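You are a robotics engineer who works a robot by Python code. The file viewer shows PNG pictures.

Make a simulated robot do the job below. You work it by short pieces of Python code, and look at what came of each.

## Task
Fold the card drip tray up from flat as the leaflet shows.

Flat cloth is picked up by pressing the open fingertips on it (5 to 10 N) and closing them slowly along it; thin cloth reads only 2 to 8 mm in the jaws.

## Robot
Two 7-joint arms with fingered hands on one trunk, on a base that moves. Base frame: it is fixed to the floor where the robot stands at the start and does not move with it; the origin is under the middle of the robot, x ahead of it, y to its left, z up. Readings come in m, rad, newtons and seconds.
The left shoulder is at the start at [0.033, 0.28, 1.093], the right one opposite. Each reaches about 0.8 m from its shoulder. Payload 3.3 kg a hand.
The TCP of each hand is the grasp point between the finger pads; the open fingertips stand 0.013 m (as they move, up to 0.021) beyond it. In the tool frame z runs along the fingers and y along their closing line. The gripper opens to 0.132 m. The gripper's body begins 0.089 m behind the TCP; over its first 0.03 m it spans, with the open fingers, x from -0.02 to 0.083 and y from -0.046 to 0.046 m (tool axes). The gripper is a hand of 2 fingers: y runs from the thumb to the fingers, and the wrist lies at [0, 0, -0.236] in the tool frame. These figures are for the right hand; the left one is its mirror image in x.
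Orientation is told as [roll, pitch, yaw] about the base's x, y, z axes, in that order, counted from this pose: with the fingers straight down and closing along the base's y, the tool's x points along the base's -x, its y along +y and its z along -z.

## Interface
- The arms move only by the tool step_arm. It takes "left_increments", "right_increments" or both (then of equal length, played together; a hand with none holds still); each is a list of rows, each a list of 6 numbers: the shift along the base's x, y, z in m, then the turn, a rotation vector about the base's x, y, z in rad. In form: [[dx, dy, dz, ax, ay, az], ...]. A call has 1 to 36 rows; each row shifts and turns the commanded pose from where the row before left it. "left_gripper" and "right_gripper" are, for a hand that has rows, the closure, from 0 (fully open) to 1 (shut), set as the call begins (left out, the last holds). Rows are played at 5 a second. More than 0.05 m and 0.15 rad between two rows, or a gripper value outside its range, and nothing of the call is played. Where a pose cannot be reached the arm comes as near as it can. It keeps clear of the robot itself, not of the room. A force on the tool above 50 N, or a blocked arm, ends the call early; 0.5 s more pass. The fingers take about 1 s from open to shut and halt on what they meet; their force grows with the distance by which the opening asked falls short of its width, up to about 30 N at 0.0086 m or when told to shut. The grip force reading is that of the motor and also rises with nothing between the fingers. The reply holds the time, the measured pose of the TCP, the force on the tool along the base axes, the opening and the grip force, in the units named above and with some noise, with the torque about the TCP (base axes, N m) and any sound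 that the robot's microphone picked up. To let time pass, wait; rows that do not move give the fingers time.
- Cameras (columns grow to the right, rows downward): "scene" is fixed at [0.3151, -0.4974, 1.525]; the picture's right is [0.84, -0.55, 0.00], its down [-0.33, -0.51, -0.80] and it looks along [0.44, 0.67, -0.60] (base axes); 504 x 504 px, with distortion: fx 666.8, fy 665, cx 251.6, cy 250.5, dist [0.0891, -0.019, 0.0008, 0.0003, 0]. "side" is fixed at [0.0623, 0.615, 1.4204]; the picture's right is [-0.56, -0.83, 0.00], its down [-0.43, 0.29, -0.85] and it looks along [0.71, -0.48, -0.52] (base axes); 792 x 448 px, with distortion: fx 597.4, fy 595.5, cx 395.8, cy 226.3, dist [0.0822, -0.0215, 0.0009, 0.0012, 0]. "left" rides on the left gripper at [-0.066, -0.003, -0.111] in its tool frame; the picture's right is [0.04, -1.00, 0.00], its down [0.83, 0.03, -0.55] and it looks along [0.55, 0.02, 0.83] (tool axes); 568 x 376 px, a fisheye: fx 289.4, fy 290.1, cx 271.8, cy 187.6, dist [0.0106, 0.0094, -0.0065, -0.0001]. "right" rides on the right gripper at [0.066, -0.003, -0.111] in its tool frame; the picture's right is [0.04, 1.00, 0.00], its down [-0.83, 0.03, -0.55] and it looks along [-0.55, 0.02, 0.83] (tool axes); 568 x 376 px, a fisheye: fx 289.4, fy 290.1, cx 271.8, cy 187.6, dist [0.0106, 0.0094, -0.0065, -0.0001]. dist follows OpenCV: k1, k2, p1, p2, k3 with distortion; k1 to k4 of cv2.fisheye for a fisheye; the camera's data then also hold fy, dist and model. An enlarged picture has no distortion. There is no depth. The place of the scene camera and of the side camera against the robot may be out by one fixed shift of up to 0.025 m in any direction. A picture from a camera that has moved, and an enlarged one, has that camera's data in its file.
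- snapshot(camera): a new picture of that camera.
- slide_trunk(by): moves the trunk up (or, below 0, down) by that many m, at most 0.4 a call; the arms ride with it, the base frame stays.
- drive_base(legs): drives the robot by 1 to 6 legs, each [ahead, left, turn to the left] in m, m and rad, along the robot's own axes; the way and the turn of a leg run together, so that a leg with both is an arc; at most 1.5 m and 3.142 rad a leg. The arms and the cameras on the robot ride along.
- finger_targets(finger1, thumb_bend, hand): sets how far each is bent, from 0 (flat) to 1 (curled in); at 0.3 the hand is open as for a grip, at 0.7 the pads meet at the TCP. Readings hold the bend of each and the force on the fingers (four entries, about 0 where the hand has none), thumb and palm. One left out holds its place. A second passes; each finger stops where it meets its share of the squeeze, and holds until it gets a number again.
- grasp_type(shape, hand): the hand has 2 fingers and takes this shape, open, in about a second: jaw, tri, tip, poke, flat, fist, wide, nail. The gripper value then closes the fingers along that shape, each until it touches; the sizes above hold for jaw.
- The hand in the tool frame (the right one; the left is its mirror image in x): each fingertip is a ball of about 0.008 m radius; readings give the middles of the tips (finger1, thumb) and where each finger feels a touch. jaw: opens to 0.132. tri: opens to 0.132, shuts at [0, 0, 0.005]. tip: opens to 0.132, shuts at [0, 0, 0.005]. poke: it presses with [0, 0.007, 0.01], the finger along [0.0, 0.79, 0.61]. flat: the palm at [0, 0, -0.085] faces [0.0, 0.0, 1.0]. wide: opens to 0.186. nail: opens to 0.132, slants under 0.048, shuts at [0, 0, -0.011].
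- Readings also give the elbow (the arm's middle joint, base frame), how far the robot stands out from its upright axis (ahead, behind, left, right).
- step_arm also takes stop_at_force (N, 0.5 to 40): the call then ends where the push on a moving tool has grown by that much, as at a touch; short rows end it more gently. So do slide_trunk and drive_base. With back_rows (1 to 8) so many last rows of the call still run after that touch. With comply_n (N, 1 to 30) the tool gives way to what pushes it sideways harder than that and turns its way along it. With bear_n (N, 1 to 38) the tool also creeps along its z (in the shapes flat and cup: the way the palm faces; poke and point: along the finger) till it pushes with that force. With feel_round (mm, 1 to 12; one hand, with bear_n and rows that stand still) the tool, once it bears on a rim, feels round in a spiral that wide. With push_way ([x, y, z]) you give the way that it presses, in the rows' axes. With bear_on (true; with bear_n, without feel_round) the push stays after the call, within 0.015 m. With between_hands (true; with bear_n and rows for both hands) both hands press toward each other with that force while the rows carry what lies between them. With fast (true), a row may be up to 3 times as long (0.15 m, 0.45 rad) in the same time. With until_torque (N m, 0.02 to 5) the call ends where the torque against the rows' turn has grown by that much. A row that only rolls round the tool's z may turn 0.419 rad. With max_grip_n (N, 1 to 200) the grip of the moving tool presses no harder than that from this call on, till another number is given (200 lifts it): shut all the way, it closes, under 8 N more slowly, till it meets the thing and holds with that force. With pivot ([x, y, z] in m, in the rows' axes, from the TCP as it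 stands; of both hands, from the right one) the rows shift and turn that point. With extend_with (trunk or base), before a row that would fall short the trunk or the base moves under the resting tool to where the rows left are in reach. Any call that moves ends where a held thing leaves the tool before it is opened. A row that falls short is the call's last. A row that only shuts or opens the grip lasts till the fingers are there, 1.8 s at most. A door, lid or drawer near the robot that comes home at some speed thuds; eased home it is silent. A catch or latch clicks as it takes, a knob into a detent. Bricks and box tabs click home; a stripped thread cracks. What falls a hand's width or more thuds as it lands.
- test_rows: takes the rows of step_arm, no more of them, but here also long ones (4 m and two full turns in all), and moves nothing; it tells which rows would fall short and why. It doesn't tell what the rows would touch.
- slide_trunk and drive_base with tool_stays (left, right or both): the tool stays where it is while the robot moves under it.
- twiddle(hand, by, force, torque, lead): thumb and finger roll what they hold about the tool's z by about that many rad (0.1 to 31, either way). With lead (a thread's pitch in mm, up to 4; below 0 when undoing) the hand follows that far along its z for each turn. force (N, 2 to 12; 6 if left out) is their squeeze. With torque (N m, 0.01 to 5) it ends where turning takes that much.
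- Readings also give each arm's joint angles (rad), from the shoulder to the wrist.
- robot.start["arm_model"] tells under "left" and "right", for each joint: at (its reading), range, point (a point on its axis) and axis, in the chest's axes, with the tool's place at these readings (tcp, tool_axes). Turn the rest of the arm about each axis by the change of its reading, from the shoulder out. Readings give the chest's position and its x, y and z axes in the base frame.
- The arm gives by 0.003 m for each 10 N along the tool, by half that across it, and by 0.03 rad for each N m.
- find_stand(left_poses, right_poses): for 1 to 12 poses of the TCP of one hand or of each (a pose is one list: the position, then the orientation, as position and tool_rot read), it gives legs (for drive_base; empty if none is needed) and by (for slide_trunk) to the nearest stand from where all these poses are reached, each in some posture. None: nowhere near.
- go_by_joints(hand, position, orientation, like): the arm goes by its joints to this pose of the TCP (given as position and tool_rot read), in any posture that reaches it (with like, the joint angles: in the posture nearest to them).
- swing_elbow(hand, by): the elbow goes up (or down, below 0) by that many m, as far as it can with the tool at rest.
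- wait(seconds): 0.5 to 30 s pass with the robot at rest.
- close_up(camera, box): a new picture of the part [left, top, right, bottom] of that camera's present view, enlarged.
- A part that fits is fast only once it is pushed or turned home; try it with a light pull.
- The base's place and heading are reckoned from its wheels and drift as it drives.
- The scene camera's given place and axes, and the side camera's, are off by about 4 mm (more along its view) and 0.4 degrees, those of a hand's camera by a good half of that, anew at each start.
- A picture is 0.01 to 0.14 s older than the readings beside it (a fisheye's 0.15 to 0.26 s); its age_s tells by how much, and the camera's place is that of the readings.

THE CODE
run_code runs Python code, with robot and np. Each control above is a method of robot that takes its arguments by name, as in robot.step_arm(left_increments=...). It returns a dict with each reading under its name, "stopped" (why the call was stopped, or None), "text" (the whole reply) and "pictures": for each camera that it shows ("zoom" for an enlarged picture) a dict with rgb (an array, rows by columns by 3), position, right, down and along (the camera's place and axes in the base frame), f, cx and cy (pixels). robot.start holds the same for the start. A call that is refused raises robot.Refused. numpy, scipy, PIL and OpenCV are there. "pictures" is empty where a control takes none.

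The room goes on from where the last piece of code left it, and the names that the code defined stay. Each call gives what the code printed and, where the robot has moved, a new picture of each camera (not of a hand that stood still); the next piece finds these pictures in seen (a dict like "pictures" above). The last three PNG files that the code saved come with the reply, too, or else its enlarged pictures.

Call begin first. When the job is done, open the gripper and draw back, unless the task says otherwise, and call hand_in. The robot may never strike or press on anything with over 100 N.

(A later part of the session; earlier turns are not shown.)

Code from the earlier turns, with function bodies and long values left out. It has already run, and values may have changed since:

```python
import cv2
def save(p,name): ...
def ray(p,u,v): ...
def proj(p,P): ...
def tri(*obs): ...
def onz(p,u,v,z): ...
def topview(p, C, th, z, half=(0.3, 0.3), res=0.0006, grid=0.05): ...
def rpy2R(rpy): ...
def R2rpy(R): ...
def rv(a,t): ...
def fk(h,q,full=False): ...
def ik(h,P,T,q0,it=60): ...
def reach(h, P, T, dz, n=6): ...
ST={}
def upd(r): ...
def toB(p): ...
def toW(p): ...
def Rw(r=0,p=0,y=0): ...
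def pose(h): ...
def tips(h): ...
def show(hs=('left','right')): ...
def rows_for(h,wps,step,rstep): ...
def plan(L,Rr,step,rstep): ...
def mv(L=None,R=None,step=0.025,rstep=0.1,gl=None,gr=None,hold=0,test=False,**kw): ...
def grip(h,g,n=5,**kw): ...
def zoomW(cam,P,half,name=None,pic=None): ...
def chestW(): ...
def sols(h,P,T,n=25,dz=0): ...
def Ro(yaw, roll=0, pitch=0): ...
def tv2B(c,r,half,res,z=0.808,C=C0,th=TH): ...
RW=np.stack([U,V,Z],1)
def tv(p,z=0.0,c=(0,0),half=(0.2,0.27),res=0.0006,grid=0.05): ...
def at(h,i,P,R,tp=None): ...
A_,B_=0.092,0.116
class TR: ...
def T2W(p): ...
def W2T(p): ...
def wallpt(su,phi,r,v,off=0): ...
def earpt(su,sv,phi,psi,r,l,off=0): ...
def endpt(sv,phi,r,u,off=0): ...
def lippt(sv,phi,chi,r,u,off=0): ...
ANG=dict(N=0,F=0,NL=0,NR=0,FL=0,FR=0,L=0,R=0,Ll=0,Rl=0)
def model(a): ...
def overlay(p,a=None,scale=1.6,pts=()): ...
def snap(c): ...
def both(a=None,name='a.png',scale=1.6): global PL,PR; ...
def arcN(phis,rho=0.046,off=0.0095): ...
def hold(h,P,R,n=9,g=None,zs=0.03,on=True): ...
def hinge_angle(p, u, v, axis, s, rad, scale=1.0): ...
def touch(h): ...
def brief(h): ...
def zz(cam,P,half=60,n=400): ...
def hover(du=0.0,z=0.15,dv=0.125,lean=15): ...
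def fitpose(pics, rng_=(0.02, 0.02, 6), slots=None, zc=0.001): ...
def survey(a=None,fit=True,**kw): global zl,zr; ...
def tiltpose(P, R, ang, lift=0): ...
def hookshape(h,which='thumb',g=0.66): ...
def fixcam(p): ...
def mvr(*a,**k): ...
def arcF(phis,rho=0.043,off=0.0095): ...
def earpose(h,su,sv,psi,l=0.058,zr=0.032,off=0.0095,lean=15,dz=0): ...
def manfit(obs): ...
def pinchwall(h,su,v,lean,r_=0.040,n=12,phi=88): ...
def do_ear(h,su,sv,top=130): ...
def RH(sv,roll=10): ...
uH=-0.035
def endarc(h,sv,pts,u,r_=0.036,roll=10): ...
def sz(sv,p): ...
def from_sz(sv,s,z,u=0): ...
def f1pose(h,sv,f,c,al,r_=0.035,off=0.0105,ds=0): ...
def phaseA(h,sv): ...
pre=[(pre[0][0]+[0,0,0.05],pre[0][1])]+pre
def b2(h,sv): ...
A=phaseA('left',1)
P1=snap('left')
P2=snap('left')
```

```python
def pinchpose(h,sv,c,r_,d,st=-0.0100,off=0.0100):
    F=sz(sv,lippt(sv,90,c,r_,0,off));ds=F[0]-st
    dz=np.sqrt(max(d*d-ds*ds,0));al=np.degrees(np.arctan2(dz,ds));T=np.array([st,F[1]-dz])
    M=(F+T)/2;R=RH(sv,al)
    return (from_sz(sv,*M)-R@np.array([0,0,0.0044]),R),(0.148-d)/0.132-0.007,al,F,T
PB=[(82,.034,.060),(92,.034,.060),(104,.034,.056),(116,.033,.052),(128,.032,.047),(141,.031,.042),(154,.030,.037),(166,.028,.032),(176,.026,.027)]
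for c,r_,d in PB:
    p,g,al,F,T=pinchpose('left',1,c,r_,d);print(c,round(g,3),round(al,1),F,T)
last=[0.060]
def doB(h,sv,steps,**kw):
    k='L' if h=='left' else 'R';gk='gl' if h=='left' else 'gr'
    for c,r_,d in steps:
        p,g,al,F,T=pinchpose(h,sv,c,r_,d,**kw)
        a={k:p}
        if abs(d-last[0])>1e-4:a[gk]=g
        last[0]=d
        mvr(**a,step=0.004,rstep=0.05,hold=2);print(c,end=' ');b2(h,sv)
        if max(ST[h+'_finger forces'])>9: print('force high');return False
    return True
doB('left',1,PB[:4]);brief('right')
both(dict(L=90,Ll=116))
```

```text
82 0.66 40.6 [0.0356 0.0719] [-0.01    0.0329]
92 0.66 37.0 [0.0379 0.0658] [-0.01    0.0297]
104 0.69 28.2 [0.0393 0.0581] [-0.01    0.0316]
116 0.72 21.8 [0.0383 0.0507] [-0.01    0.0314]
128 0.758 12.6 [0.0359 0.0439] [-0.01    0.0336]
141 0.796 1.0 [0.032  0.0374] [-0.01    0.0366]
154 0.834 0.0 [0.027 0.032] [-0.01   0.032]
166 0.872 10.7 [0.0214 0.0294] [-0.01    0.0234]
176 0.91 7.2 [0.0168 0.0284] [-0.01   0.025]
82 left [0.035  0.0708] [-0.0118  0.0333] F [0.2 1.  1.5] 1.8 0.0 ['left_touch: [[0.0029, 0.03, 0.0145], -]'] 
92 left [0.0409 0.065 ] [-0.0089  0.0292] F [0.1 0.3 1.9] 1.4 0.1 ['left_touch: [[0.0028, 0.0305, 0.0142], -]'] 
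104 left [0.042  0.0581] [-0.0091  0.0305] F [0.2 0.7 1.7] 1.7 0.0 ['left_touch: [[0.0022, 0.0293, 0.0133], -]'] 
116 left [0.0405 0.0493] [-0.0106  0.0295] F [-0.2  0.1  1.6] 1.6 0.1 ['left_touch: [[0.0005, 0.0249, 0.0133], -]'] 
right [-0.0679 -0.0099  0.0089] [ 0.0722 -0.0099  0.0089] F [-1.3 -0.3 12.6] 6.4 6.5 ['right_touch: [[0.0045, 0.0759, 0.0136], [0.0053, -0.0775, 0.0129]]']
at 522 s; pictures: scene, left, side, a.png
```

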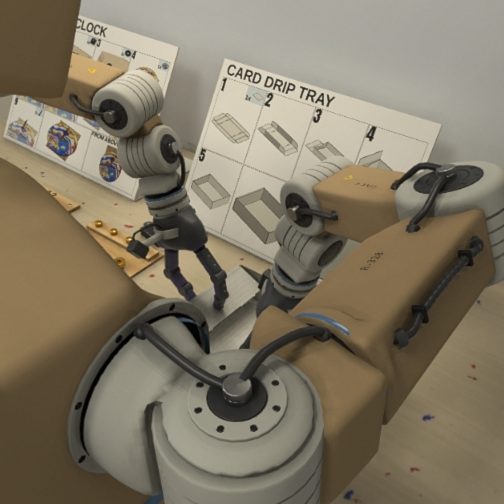

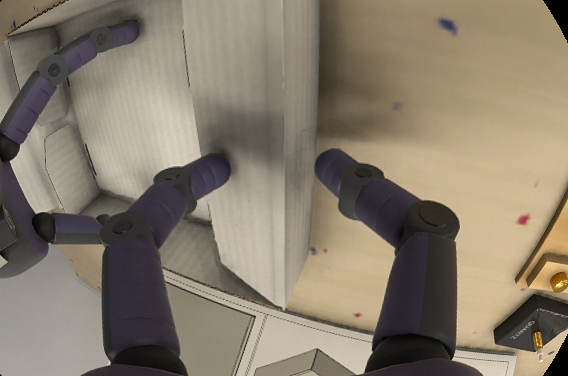

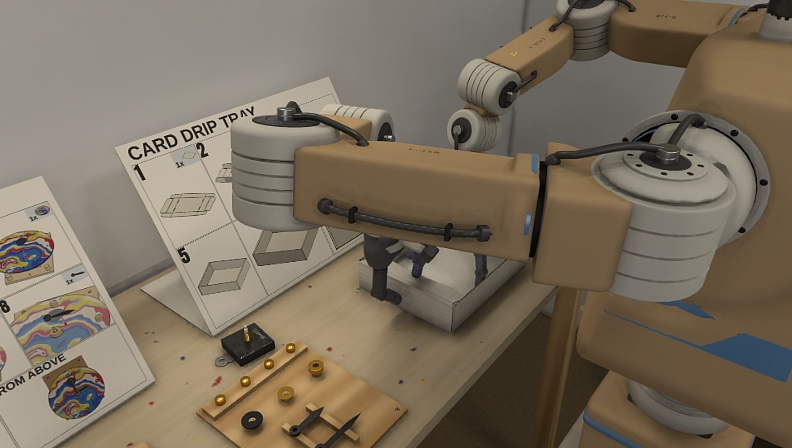

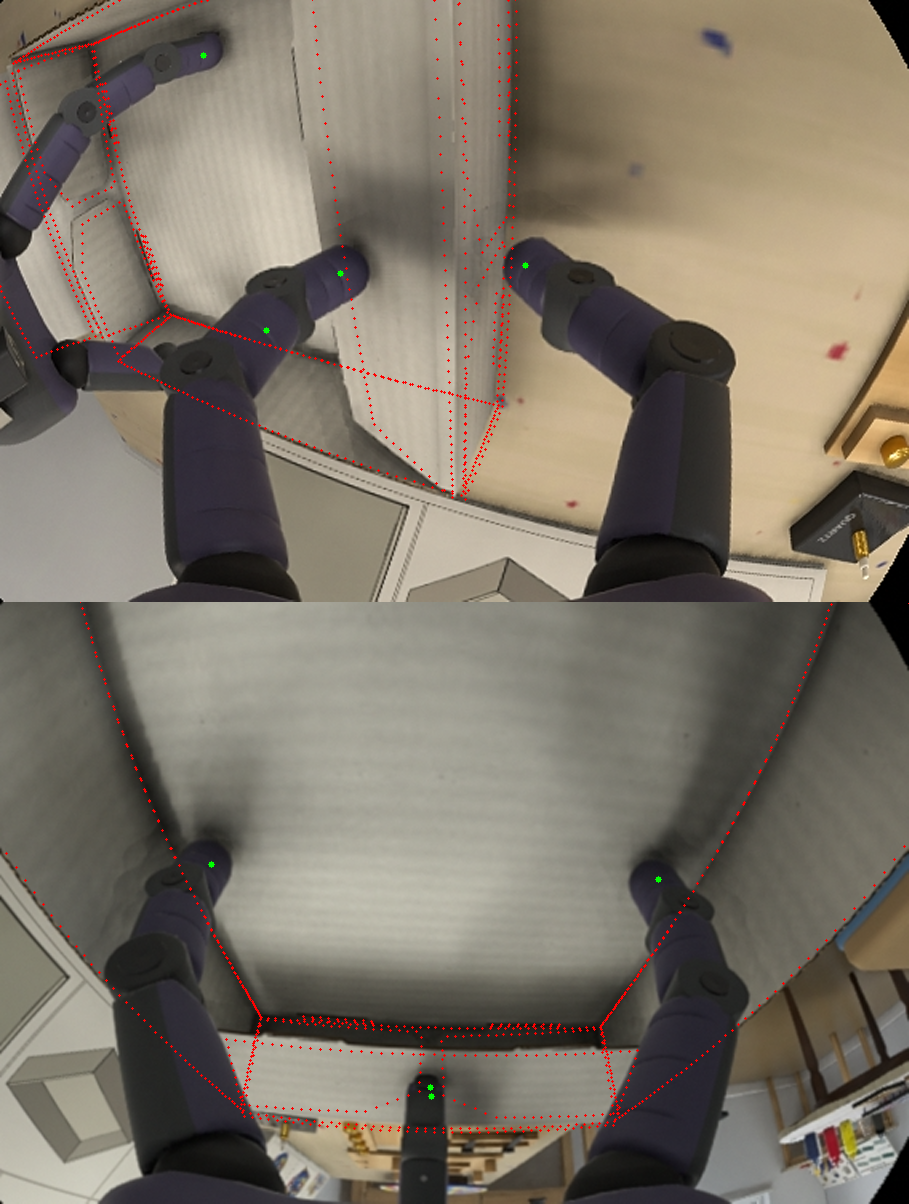

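```python
doB('left',1,PB[4:7],st=-0.009);brief('right')
PL=snap('left');save(overlay(PL,dict(L=90,Ll=154)),'a.png')
z=zoomW('right',T2W([0,0.105,0.02]),130,'b.png')
```

```text
128 left [0.0364 0.0425] [-0.0118  0.0293] F [-0.3 -0.1  1.8] 1.6 0.1 ['left_touch: [[0.0013, 0.0201, 0.0104], -]'] 
141 left [0.0325 0.0383] [-0.0043  0.0326] F [ 0.7 -2.1  1.4] 3.2 1.6 ['left_touch: [[-0.0004, 0.0155, 0.0079], [-0.0001, -0.0101, 0.0052]]'] 
154 left [0.0259 0.0301] [-0.0061  0.023 ] F [ 0.6 -1.9  2.1] 2.3 0.0 ['left_touch: [[-0.0006, 0.0106, 0.0061], -]'] 
right [-0.0683 -0.0101  0.0092] [ 0.0735 -0.0097  0.0095] F [ 1.3  0.6 12.4] 6.9 5.3 ['right_touch: [[0.0054, 0.0762, 0.0132], [0.0056, -0.0775, 0.0115]]']
at 526 s; pictures: scene, left, side, a.png, b.png
```

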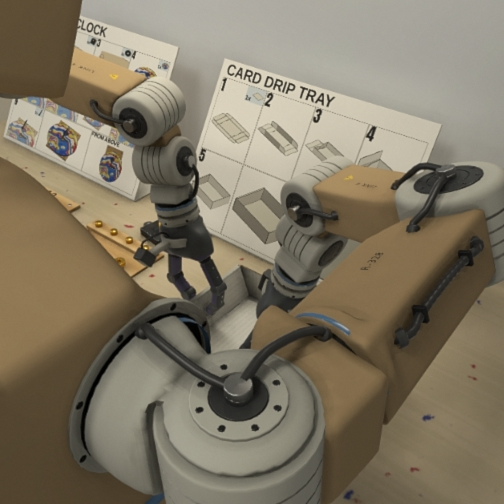

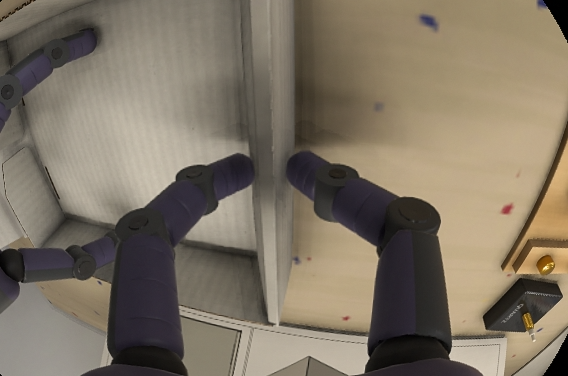

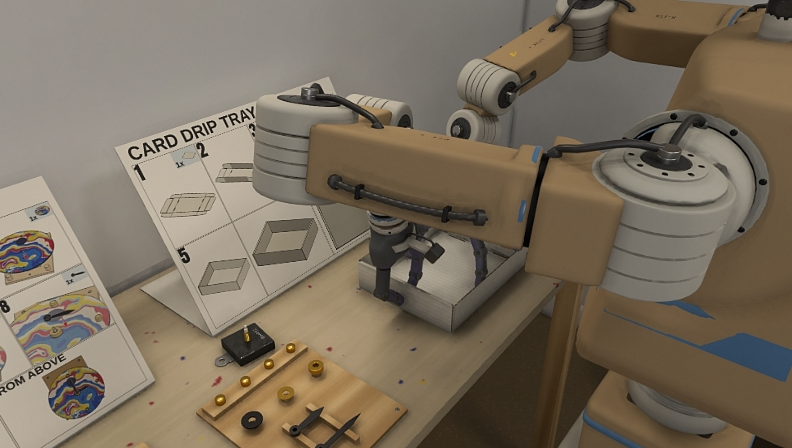

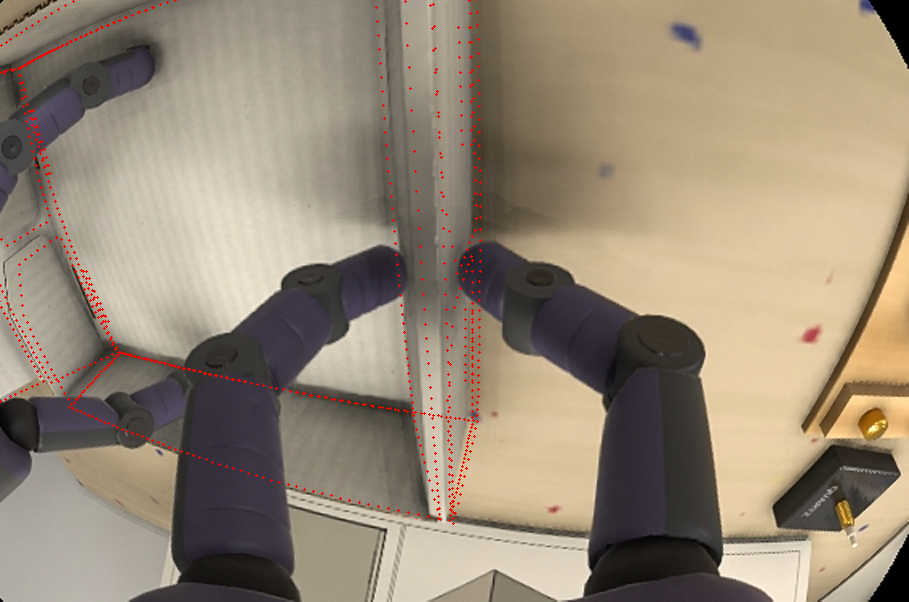

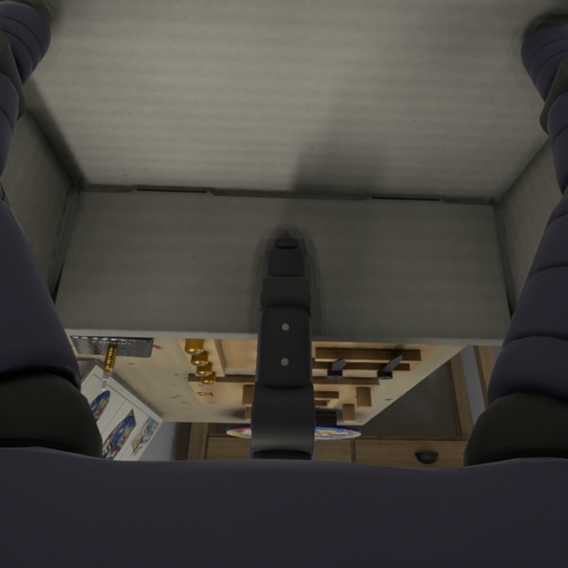

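```python
def pin(h,sv,s,z,g,al=5,**kw):
    k='L' if h=='left' else 'R';gk='gl' if h=='left' else 'gr'
    R=RH(sv,al);a={k:(from_sz(sv,s,z)-R@np.array([0,0,0.0044]),R)}
    if g is not None:a[gk]=g
    mvr(**a,step=0.002,rstep=0.04,hold=3,**kw);print(g,'open',ST[h+'_opening'],end=' ');b2(h,sv)
    for l in ST['text'].split('\n'):
        if l.split(':')[0] not in robot.start and 'touch' not in l and 'force' not in l and 'joints' not in l: print('   >>',l)
ims=[]
pin('left',1,0.008,0.026,0.87,max_grip_n=12);ims.append(zoomW('right',T2W([0,0.105,0.01]),110)['rgb'][150:400])
pin('left',1,0.006,0.025,0.905);ims.append(zoomW('right',T2W([0,0.105,0.01]),110)['rgb'][150:400])
save(cv2.resize(np.vstack(ims),None,fx=2,fy=2,interpolation=cv2.INTER_CUBIC),'a.png')
```

```text
0.87 open 0.0167 left [0.025  0.0261] [-0.0092  0.0243] F [-0.1 -2.   1. ] 2.3 0.0 ['left_touch: [[-0.0006, 0.0101, 0.0075], -]'] 
   >> right_still pressing with: 12
0.905 open 0.0148 left [0.023  0.0254] [-0.0032  0.0247] F [ 0.4 -4.2  1.7] 7.9 3.8 ['left_touch: [[0.0, 0.0098, 0.0062], [-0.0001, -0.005, 0.003]]'] 
   >> right_still pressing with: 12
at 530 s; pictures: scene, left, side, a.png
```

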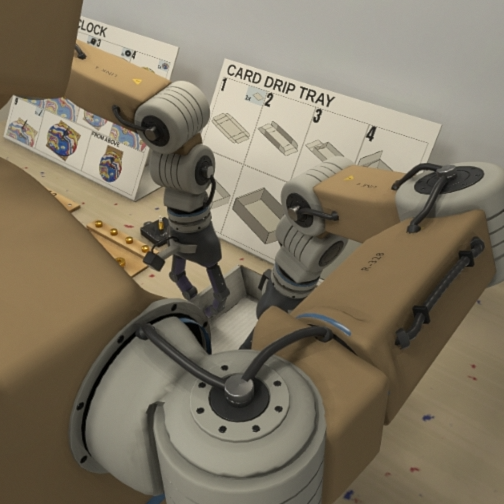

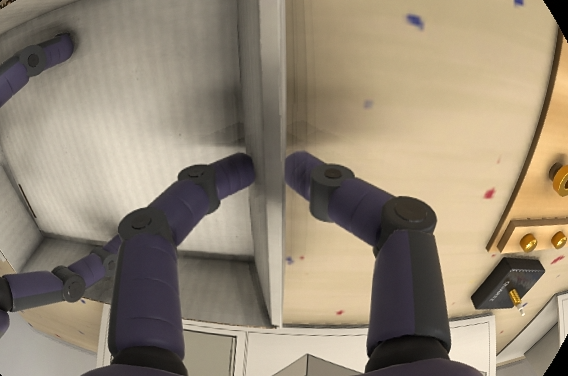

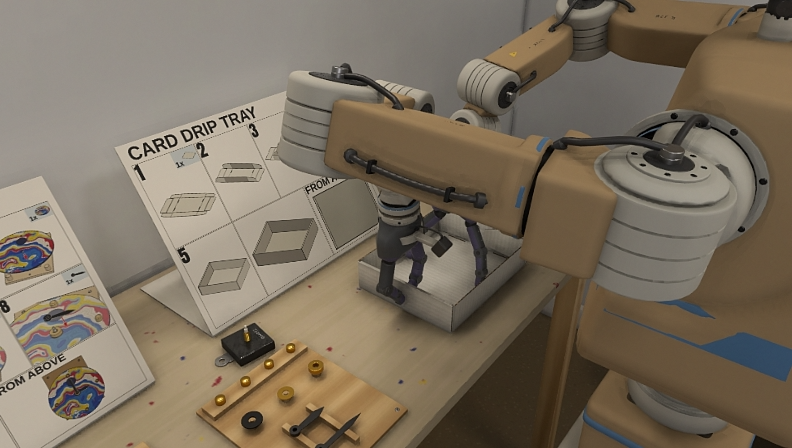

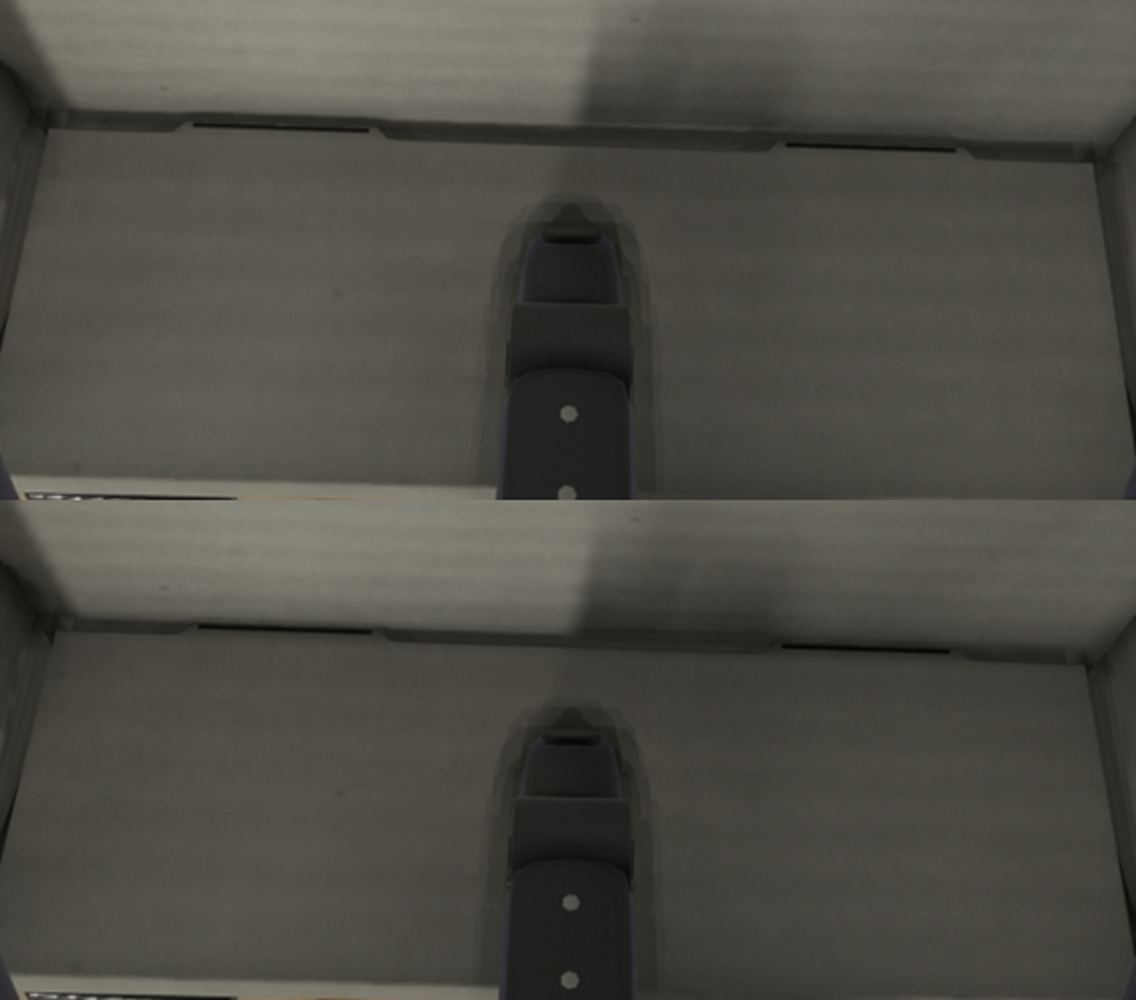

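```python
ims=[]
pin('left',1,0.007,0.025,1.0,max_grip_n=12);ims.append(zoomW('right',T2W([0,0.105,0.01]),110)['rgb'][150:400])
r=upd(robot.wait(seconds=1));b2('left',1);print(ST['left_opening']);ims.append(zoomW('right',T2W([0,0.105,0.01]),110)['rgb'][150:400])
save(cv2.resize(np.vstack(ims),None,fx=2,fy=2,interpolation=cv2.INTER_CUBIC),'a.png')
```

```text
1.0 open 0.0137 left [0.0232 0.0254] [-0.0029  0.0245] F [ 0.  -5.6  0.4] 11.6 6.4 ['left_touch: [[-0.0002, 0.0107, 0.0055], [0.0003, -0.0041, 0.0033]]'] 
   >> right_still pressing with: 12
left [0.0232 0.0254] [-0.0029  0.0245] F [ 0.1 -5.5  0.4] 11.6 6.3 ['left_touch: [[-0.0001, 0.0093, 0.0064], [0.0006, -0.004, 0.0029]]'] 
0.0137
at 532 s; pictures: scene, side, a.png
```

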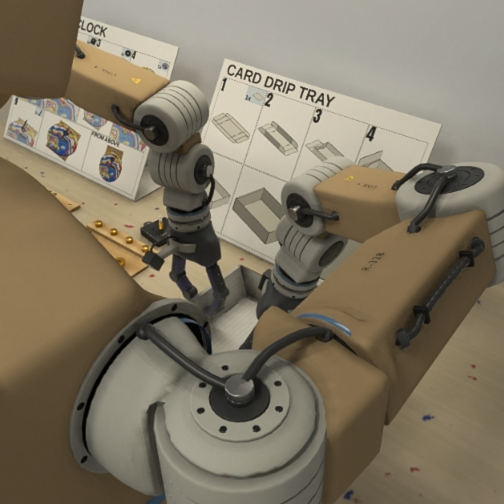

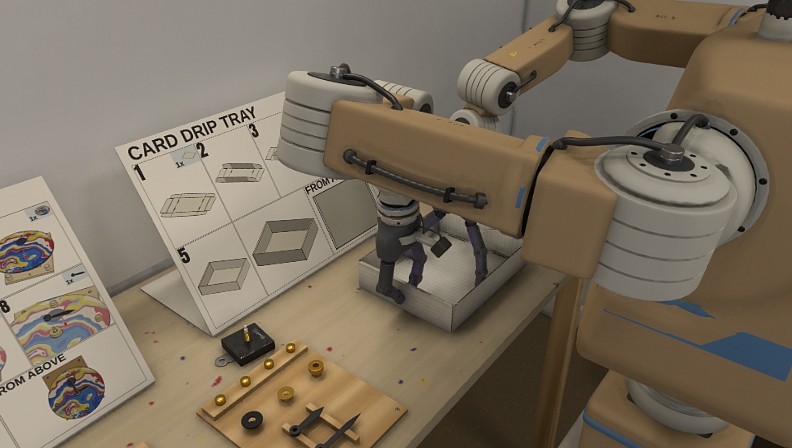

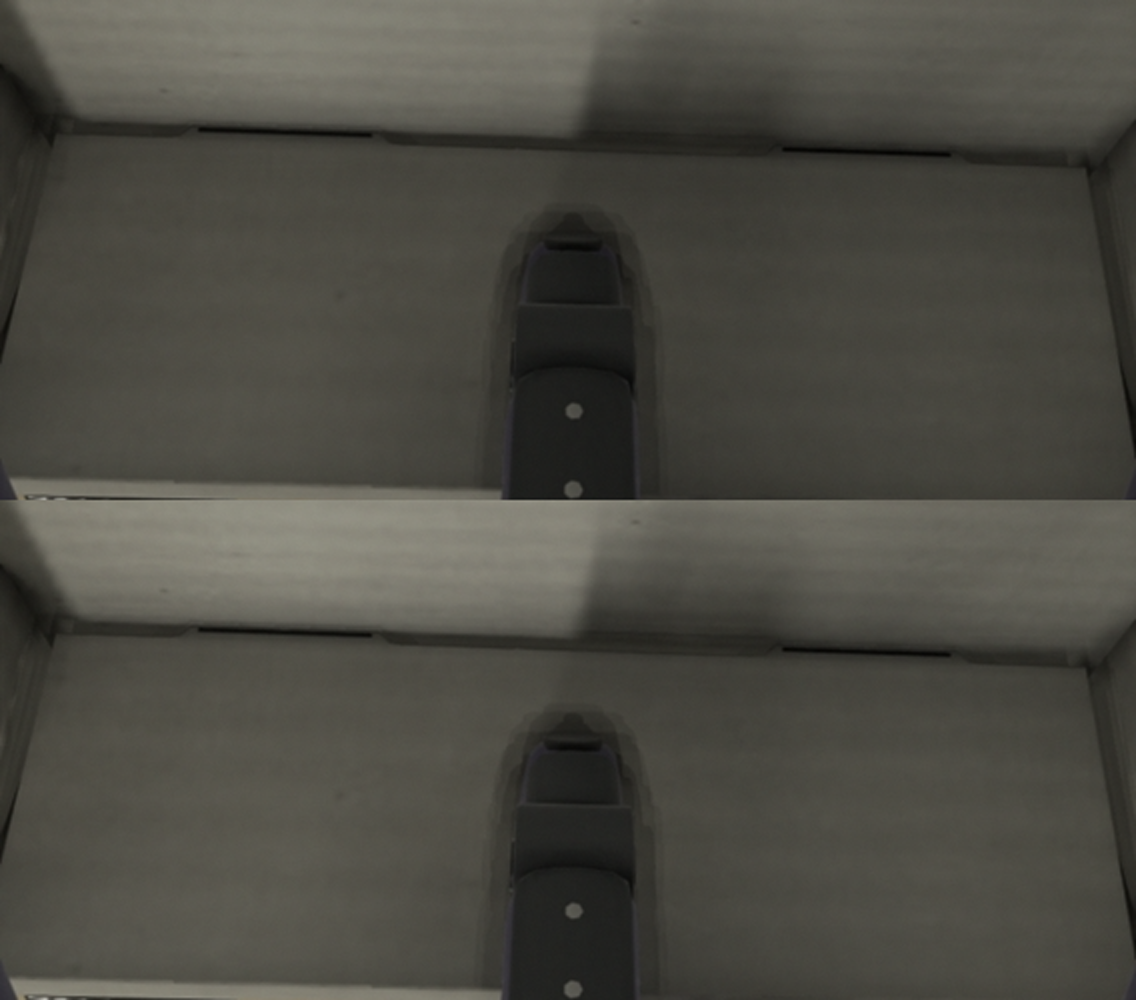

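```python
ims=[]
for n in(16,20):
    pin('left',1,0.007,0.025,1.0,max_grip_n=n);ims.append(zoomW('right',T2W([0,0.105,0.01]),110)['rgb'][150:400])
    if ST['left_opening']<0.009:break
save(cv2.resize(np.vstack(ims),None,fx=2,fy=2,interpolation=cv2.INTER_CUBIC),'a.png')
```

```text
1.0 open 0.014 left [0.0227 0.0253] [-0.0029  0.0253] F [ 0.2 -6.5  0.4] 15.1 9.4 ['left_touch: [[0.0001, 0.01, 0.006], [0.0001, -0.0038, 0.0036]]'] 
   >> right_still pressing with: 12
1.0 open 0.014 left [0.0219 0.0262] [-0.0037  0.0261] F [ 0.8 -6.6  0.1] 18.8 12.7 ['left_touch: [[-0.0003, 0.0103, 0.0059], [-0.0001, -0.0039, 0.0034]]'] 
   >> right_still pressing with: 12
at 533 s; pictures: scene, side, a.png
```

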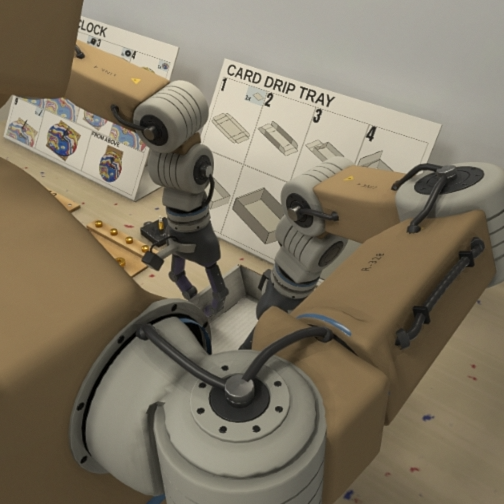

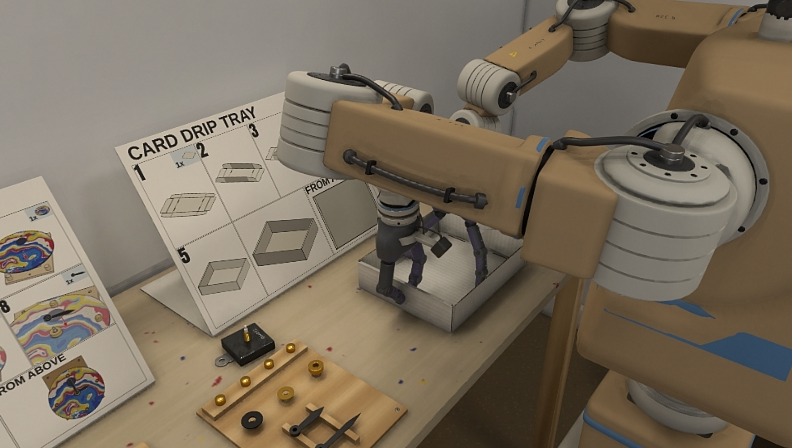

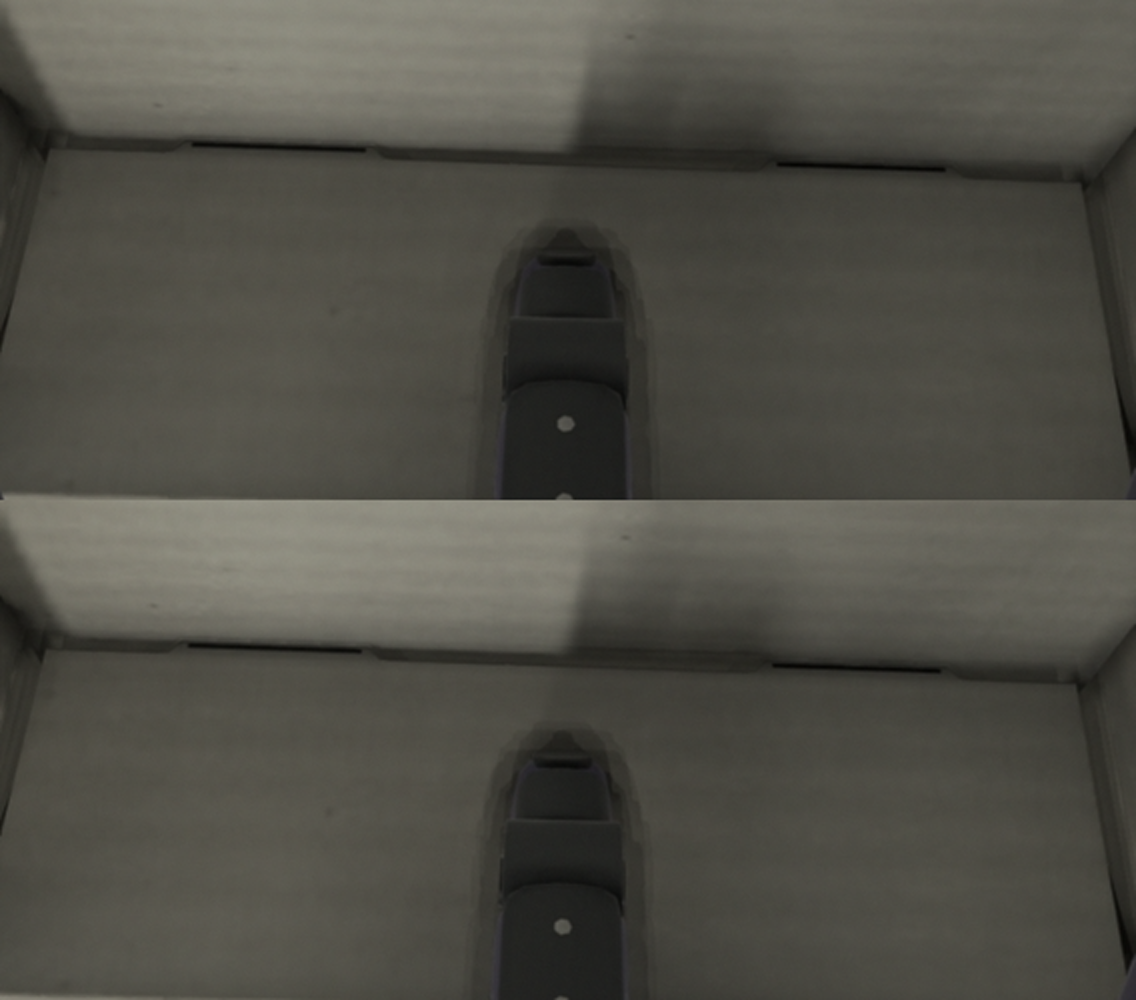

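```python
sd=fixcam(snap('side'))
u,v=proj(sd,toB(T2W([-0.092,0.11,0.03])))[0]
z1=robot.close_up(camera='side',box=[int(u-66),int(v-38),int(u+66),int(v+38)])['pictures']['zoom'];save(z1,'a.png')
z2=zoomW('left',T2W([0.05,0.11,0.03]),90,'b.png')
z3=zoomW('right',T2W([-0.05,0.10,0.005]),48);z4=zoomW('right',T2W([0.05,0.10,0.005]),48)
f=lambda z:np.clip(z['rgb'].astype(float)*2.2,0,255).astype(np.uint8)
save(np.hstack([f(z4),f(z3)]),'c.png')
```

```text
at 533 s; pictures: a.png, b.png, c.png
```

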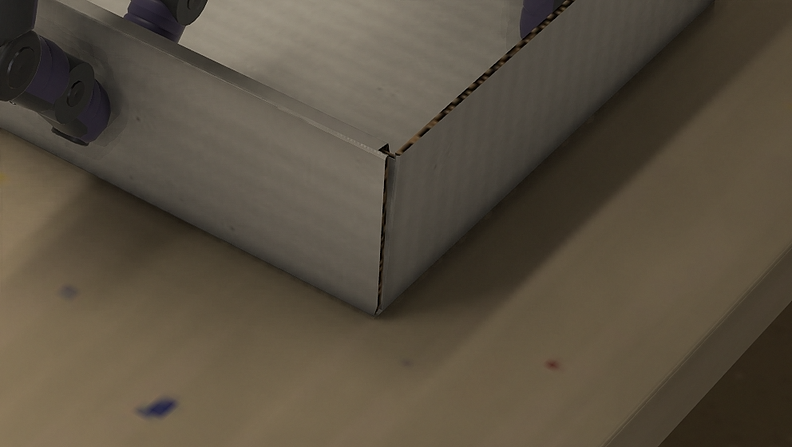

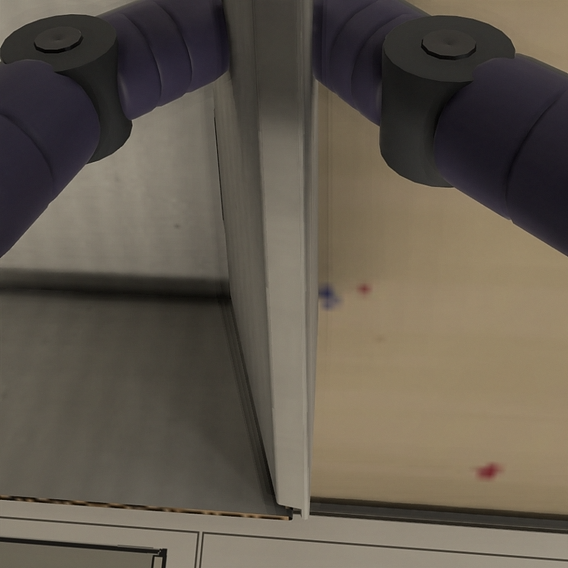

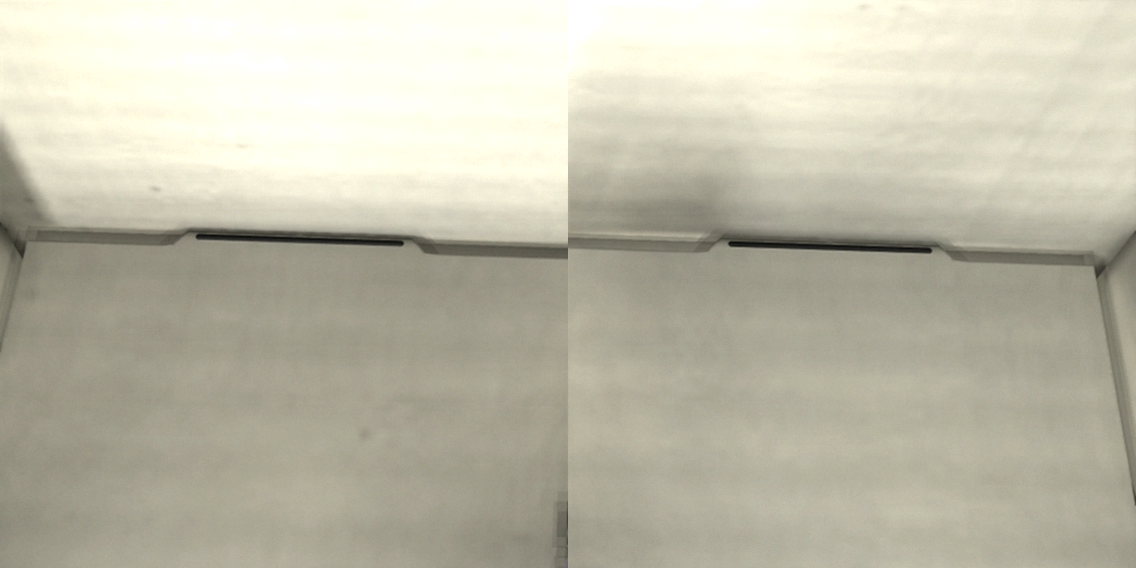

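```python
ims=[]
for al in(9,13,17):
    pin('left',1,0.007,0.026,None,al=al);ims.append(zoomW('right',T2W([0,0.105,0.01]),110)['rgb'][200:350])
    if ST['left_opening']<0.009:break
save(cv2.resize(np.vstack(ims),None,fx=2,fy=2,interpolation=cv2.INTER_CUBIC),'a.png')
```

```text
None open 0.0133 left [0.0201 0.027 ] [-0.0054  0.0253] F [-1.3 -4.3 -1.6] 17.4 14.6 ['left_touch: [[-0.0002, 0.0099, 0.0056], [-0.0001, -0.0041, 0.0031]]'] 
   >> right_still pressing with: 12
None open 0.0121 left [0.0185 0.0277] [-0.0051  0.0248] F [-1.7 -1.1 -3.3] 15.6 15.7 ['left_touch: [[-0.0007, 0.0079, 0.0053], [-0.0005, -0.005, 0.0044]]'] 
   >> right_still pressing with: 12
None open 0.0107 left [0.0144 0.0288] [-0.0046  0.0251] F [-1.6  2.5 -5.2] 13.1 16.1 ['left_touch: [[0.0, 0.0043, 0.0037], [-0.0004, -0.0047, 0.003]]'] 
   >> right_still pressing with: 12
at 539 s; pictures: scene, left, side, a.png
```

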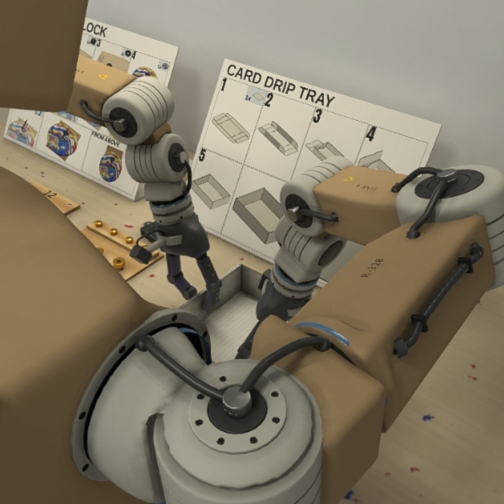

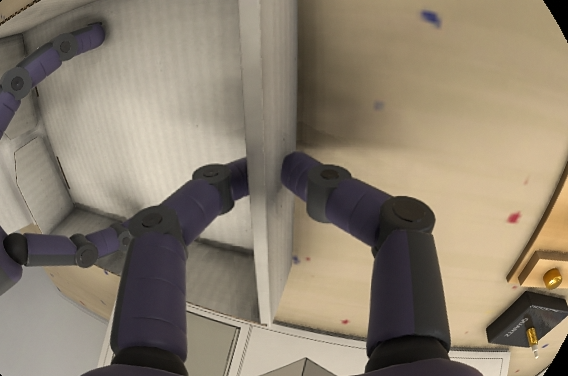

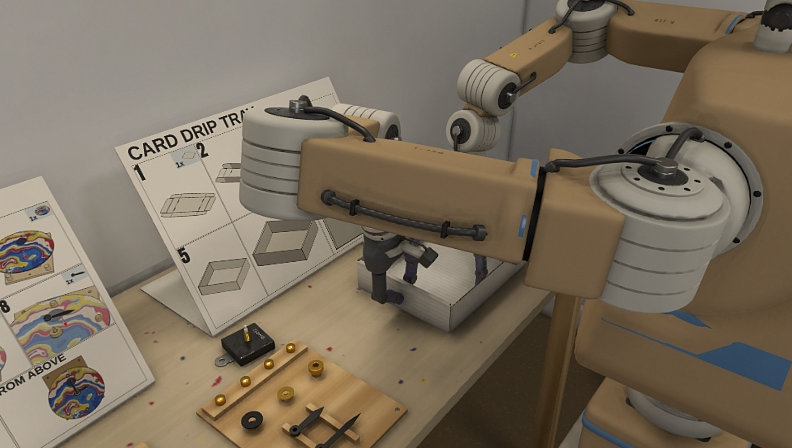

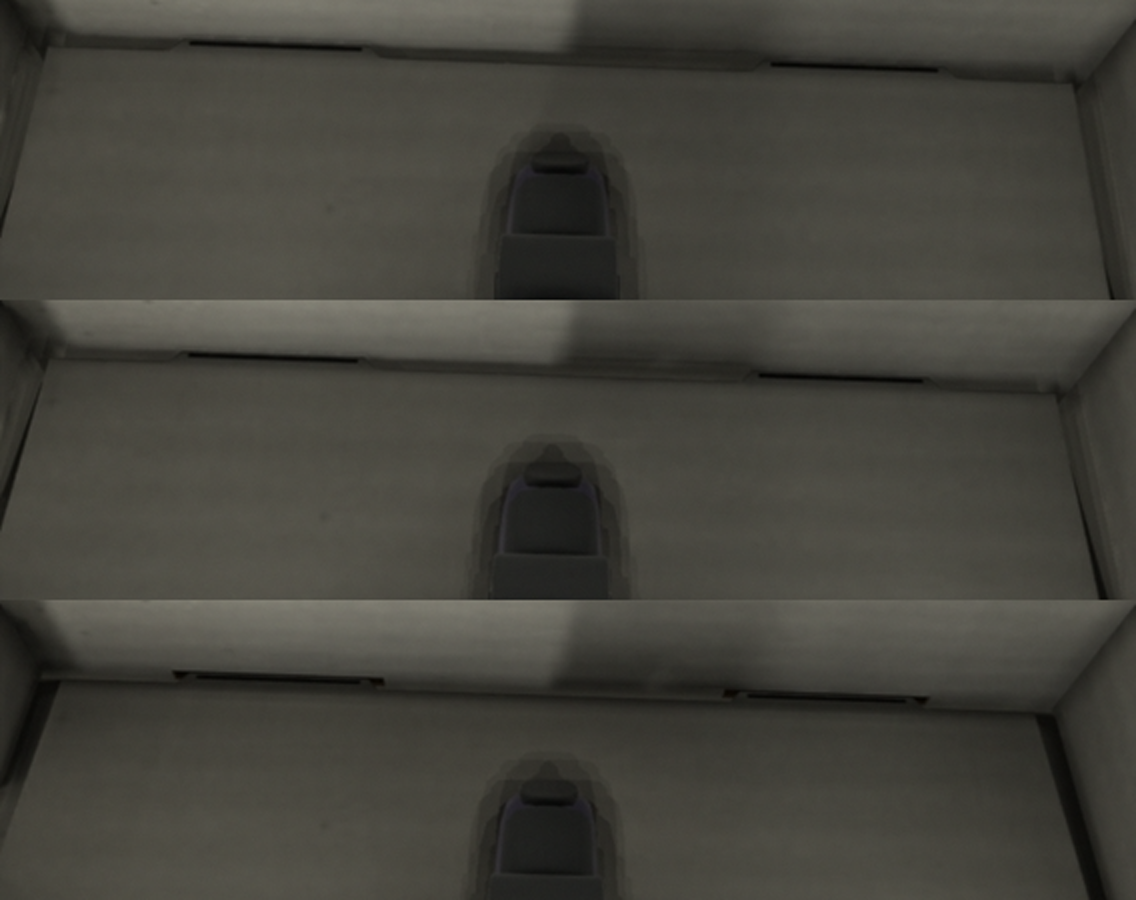

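```python
print(ST['text'][-700:]); print([k for k in ST if k not in robot.start])
ims=[]
for al,z_ in((13,0.025),(8,0.024),(3,0.0235)):
    pin('left',1,0.005,z_,None,al=al);ims.append(zoomW('right',T2W([0,0.105,0.01]),110)['rgb'][200:350])
save(cv2.resize(np.vstack(ims),None,fx=2,fy=2,interpolation=cv2.INTER_CUBIC),'a.png')
```

```text
61
right_finger_force: 0.6
right_shape: jaw
right_bend: [0.31, 0.33]
right_finger forces: [7.4, 0.1, 0.0, 0.0, 5.8, 0.1]
right_fingertips: [[0.0007, 0.0703, 0.0063], [-0.0009, -0.0718, 0.0044]]
right_touch: [[0.0046, 0.0779, 0.0122], [0.0049, -0.0791, 0.0107]]
right_joint angles: [1.662, 0.077, -1.944, 1.48, -0.927, 0.141, -0.138]
right_elbow: [0.7262, -0.2002, 1.2015]
left joints allow a turn about the tool's z of: [4.538, -1.745]
trunk travel left (down, up): [-0.471, 0.29]
robot x, y, heading: [0.339, -0.0233, 0.288]
stands out: [0.478, 0.308, 0.437, 0.343]
chest position: [0.3513, -0.0232, 1.189]
chest axes: [[0.9575, 0.2867, -0.0309], [-0.2869, 0.958, -0.0009], [0.0293, 0.0098, 0.9995]]
['left_mean force', 'right_mean force', "left joints allow a turn about the tool's z of", "right joints allow a turn about the tool's z of", 'right_touch', 'stopped in row 14 (right hand)', 'stopped in row 7 (right hand)', 'right_still pressing with', 'left_touch', 'stopped in row 4 (right hand)', 'left hand out of reach, approached as far as the arm can', 'stopped in row 9 (left hand)', 'stopped in row 5 (left hand)', 'stopped in row 2 (left hand)', 'stopped in row 5 (right hand)', 'stopped in row 4 (left hand)', 'left_still pressing with', 'stopped in row 3 (right hand)']
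None open 0.0095 left [0.0133 0.0304] [-0.0029  0.0256] F [ 0.6  2.1 -4.3] 14.3 15.8 ['left_touch: [[0.0003, 0.0025, 0.0018], [0.0004, -0.0037, 0.0035]]'] 
   >> right_still pressing with: 12
None open 0.009 left [0.0137 0.029 ] [-0.0027  0.0267] F [3.  1.8 0.7] 16.1 17.2 ['left_touch: [[-0.0005, 0.0031, 0.0018], [0.0001, -0.0046, 0.0028]]'] 
   >> right_still pressing with: 12
None open 0.0089 left [0.0121 0.029 ] [-0.0044  0.0281] F [3.  0.6 6.5] 17.6 17.5 ['left_touch: [[-0.0003, 0.0035, 0.0044], [0.0, -0.0027, 0.0027]]'] 
   >> right_still pressing with: 12
at 542 s; pictures: scene, left, side, a.png
```

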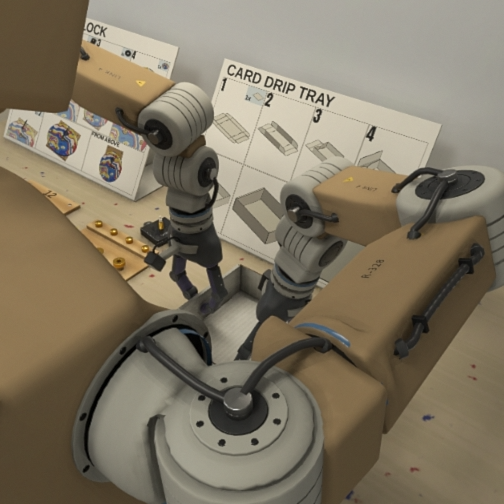

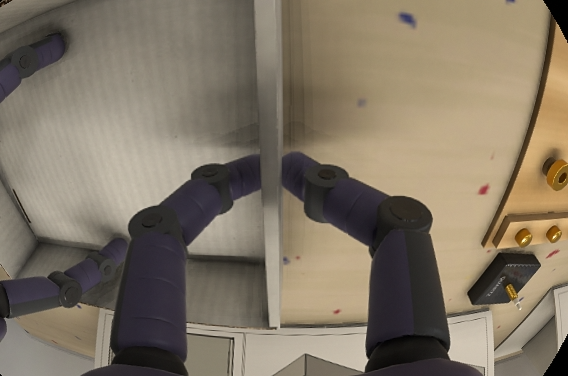

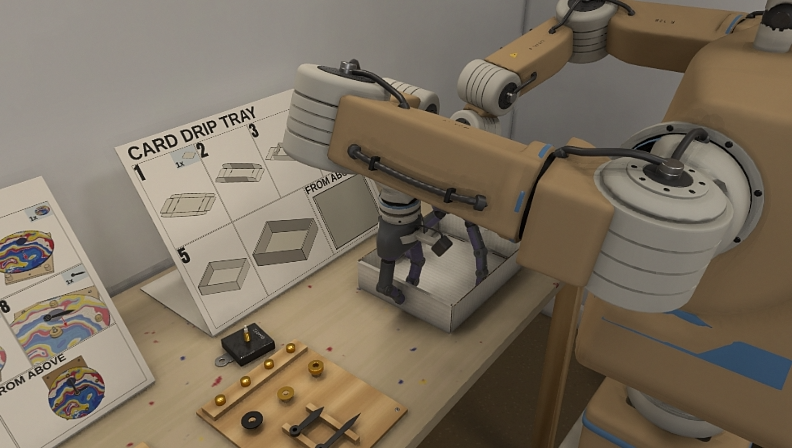

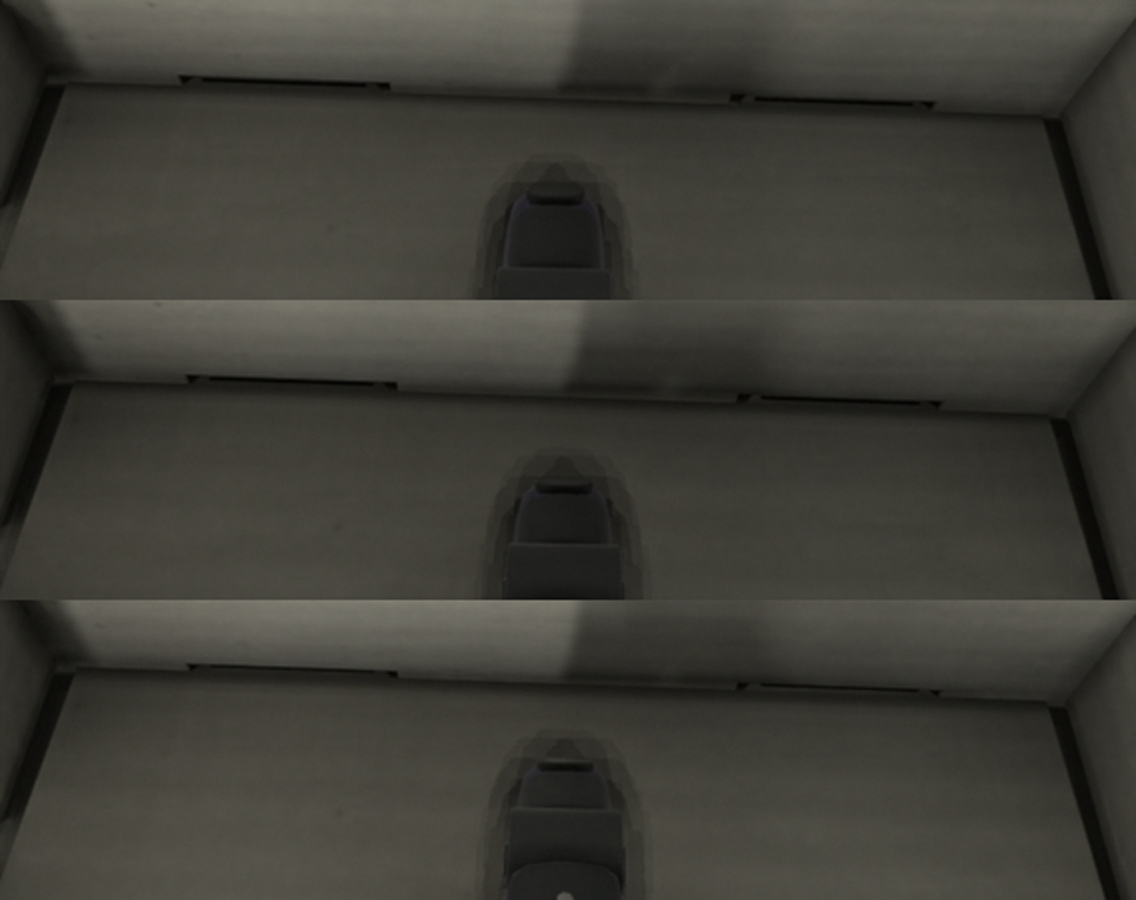

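```python
ims=[]
pin('left',1,0.005,0.0265,None,al=3)
pin('left',1,0.005,0.0265,0.87,al=3);ims.append(zoomW('right',T2W([0,0.105,0.01]),110)['rgb'][200:350])
pin('left',1,0.005,0.0265,0.80,al=3);ims.append(zoomW('right',T2W([0,0.105,0.01]),110)['rgb'][200:350])
save(cv2.resize(np.vstack(ims),None,fx=2,fy=2,interpolation=cv2.INTER_CUBIC),'a.png')
z3=zoomW('right',T2W([-0.05,0.11,0.002]),48);z4=zoomW('right',T2W([0.05,0.11,0.002]),48)
save(np.hstack([f(z4),f(z3)]),'c.png')
```

```text
None open 0.009 left [0.0123 0.0289] [-0.0042  0.028 ] F [2.5 1.2 6.3] 17.3 18.8 ['left_touch: [[0.0, 0.0024, 0.0032], [0.0005, -0.0027, 0.0027]]'] 
   >> right_still pressing with: 12
0.87 open 0.0178 left [0.0195 0.0225] [-0.0128  0.0216] F [0.5 0.1 0.5] 0.0 0.0 ['heard: click, click, click, click'] 
   >> right_still pressing with: 12
   >> heard: click, click, click, click
0.8 open 0.0278 left [0.0268 0.0261] [-0.0154  0.0251] F [ 0.2 -0.1 -0.2] 0.0 0.1 [] 
   >> right_still pressing with: 12
at 548 s; pictures: scene, left, side, a.png, c.png
```

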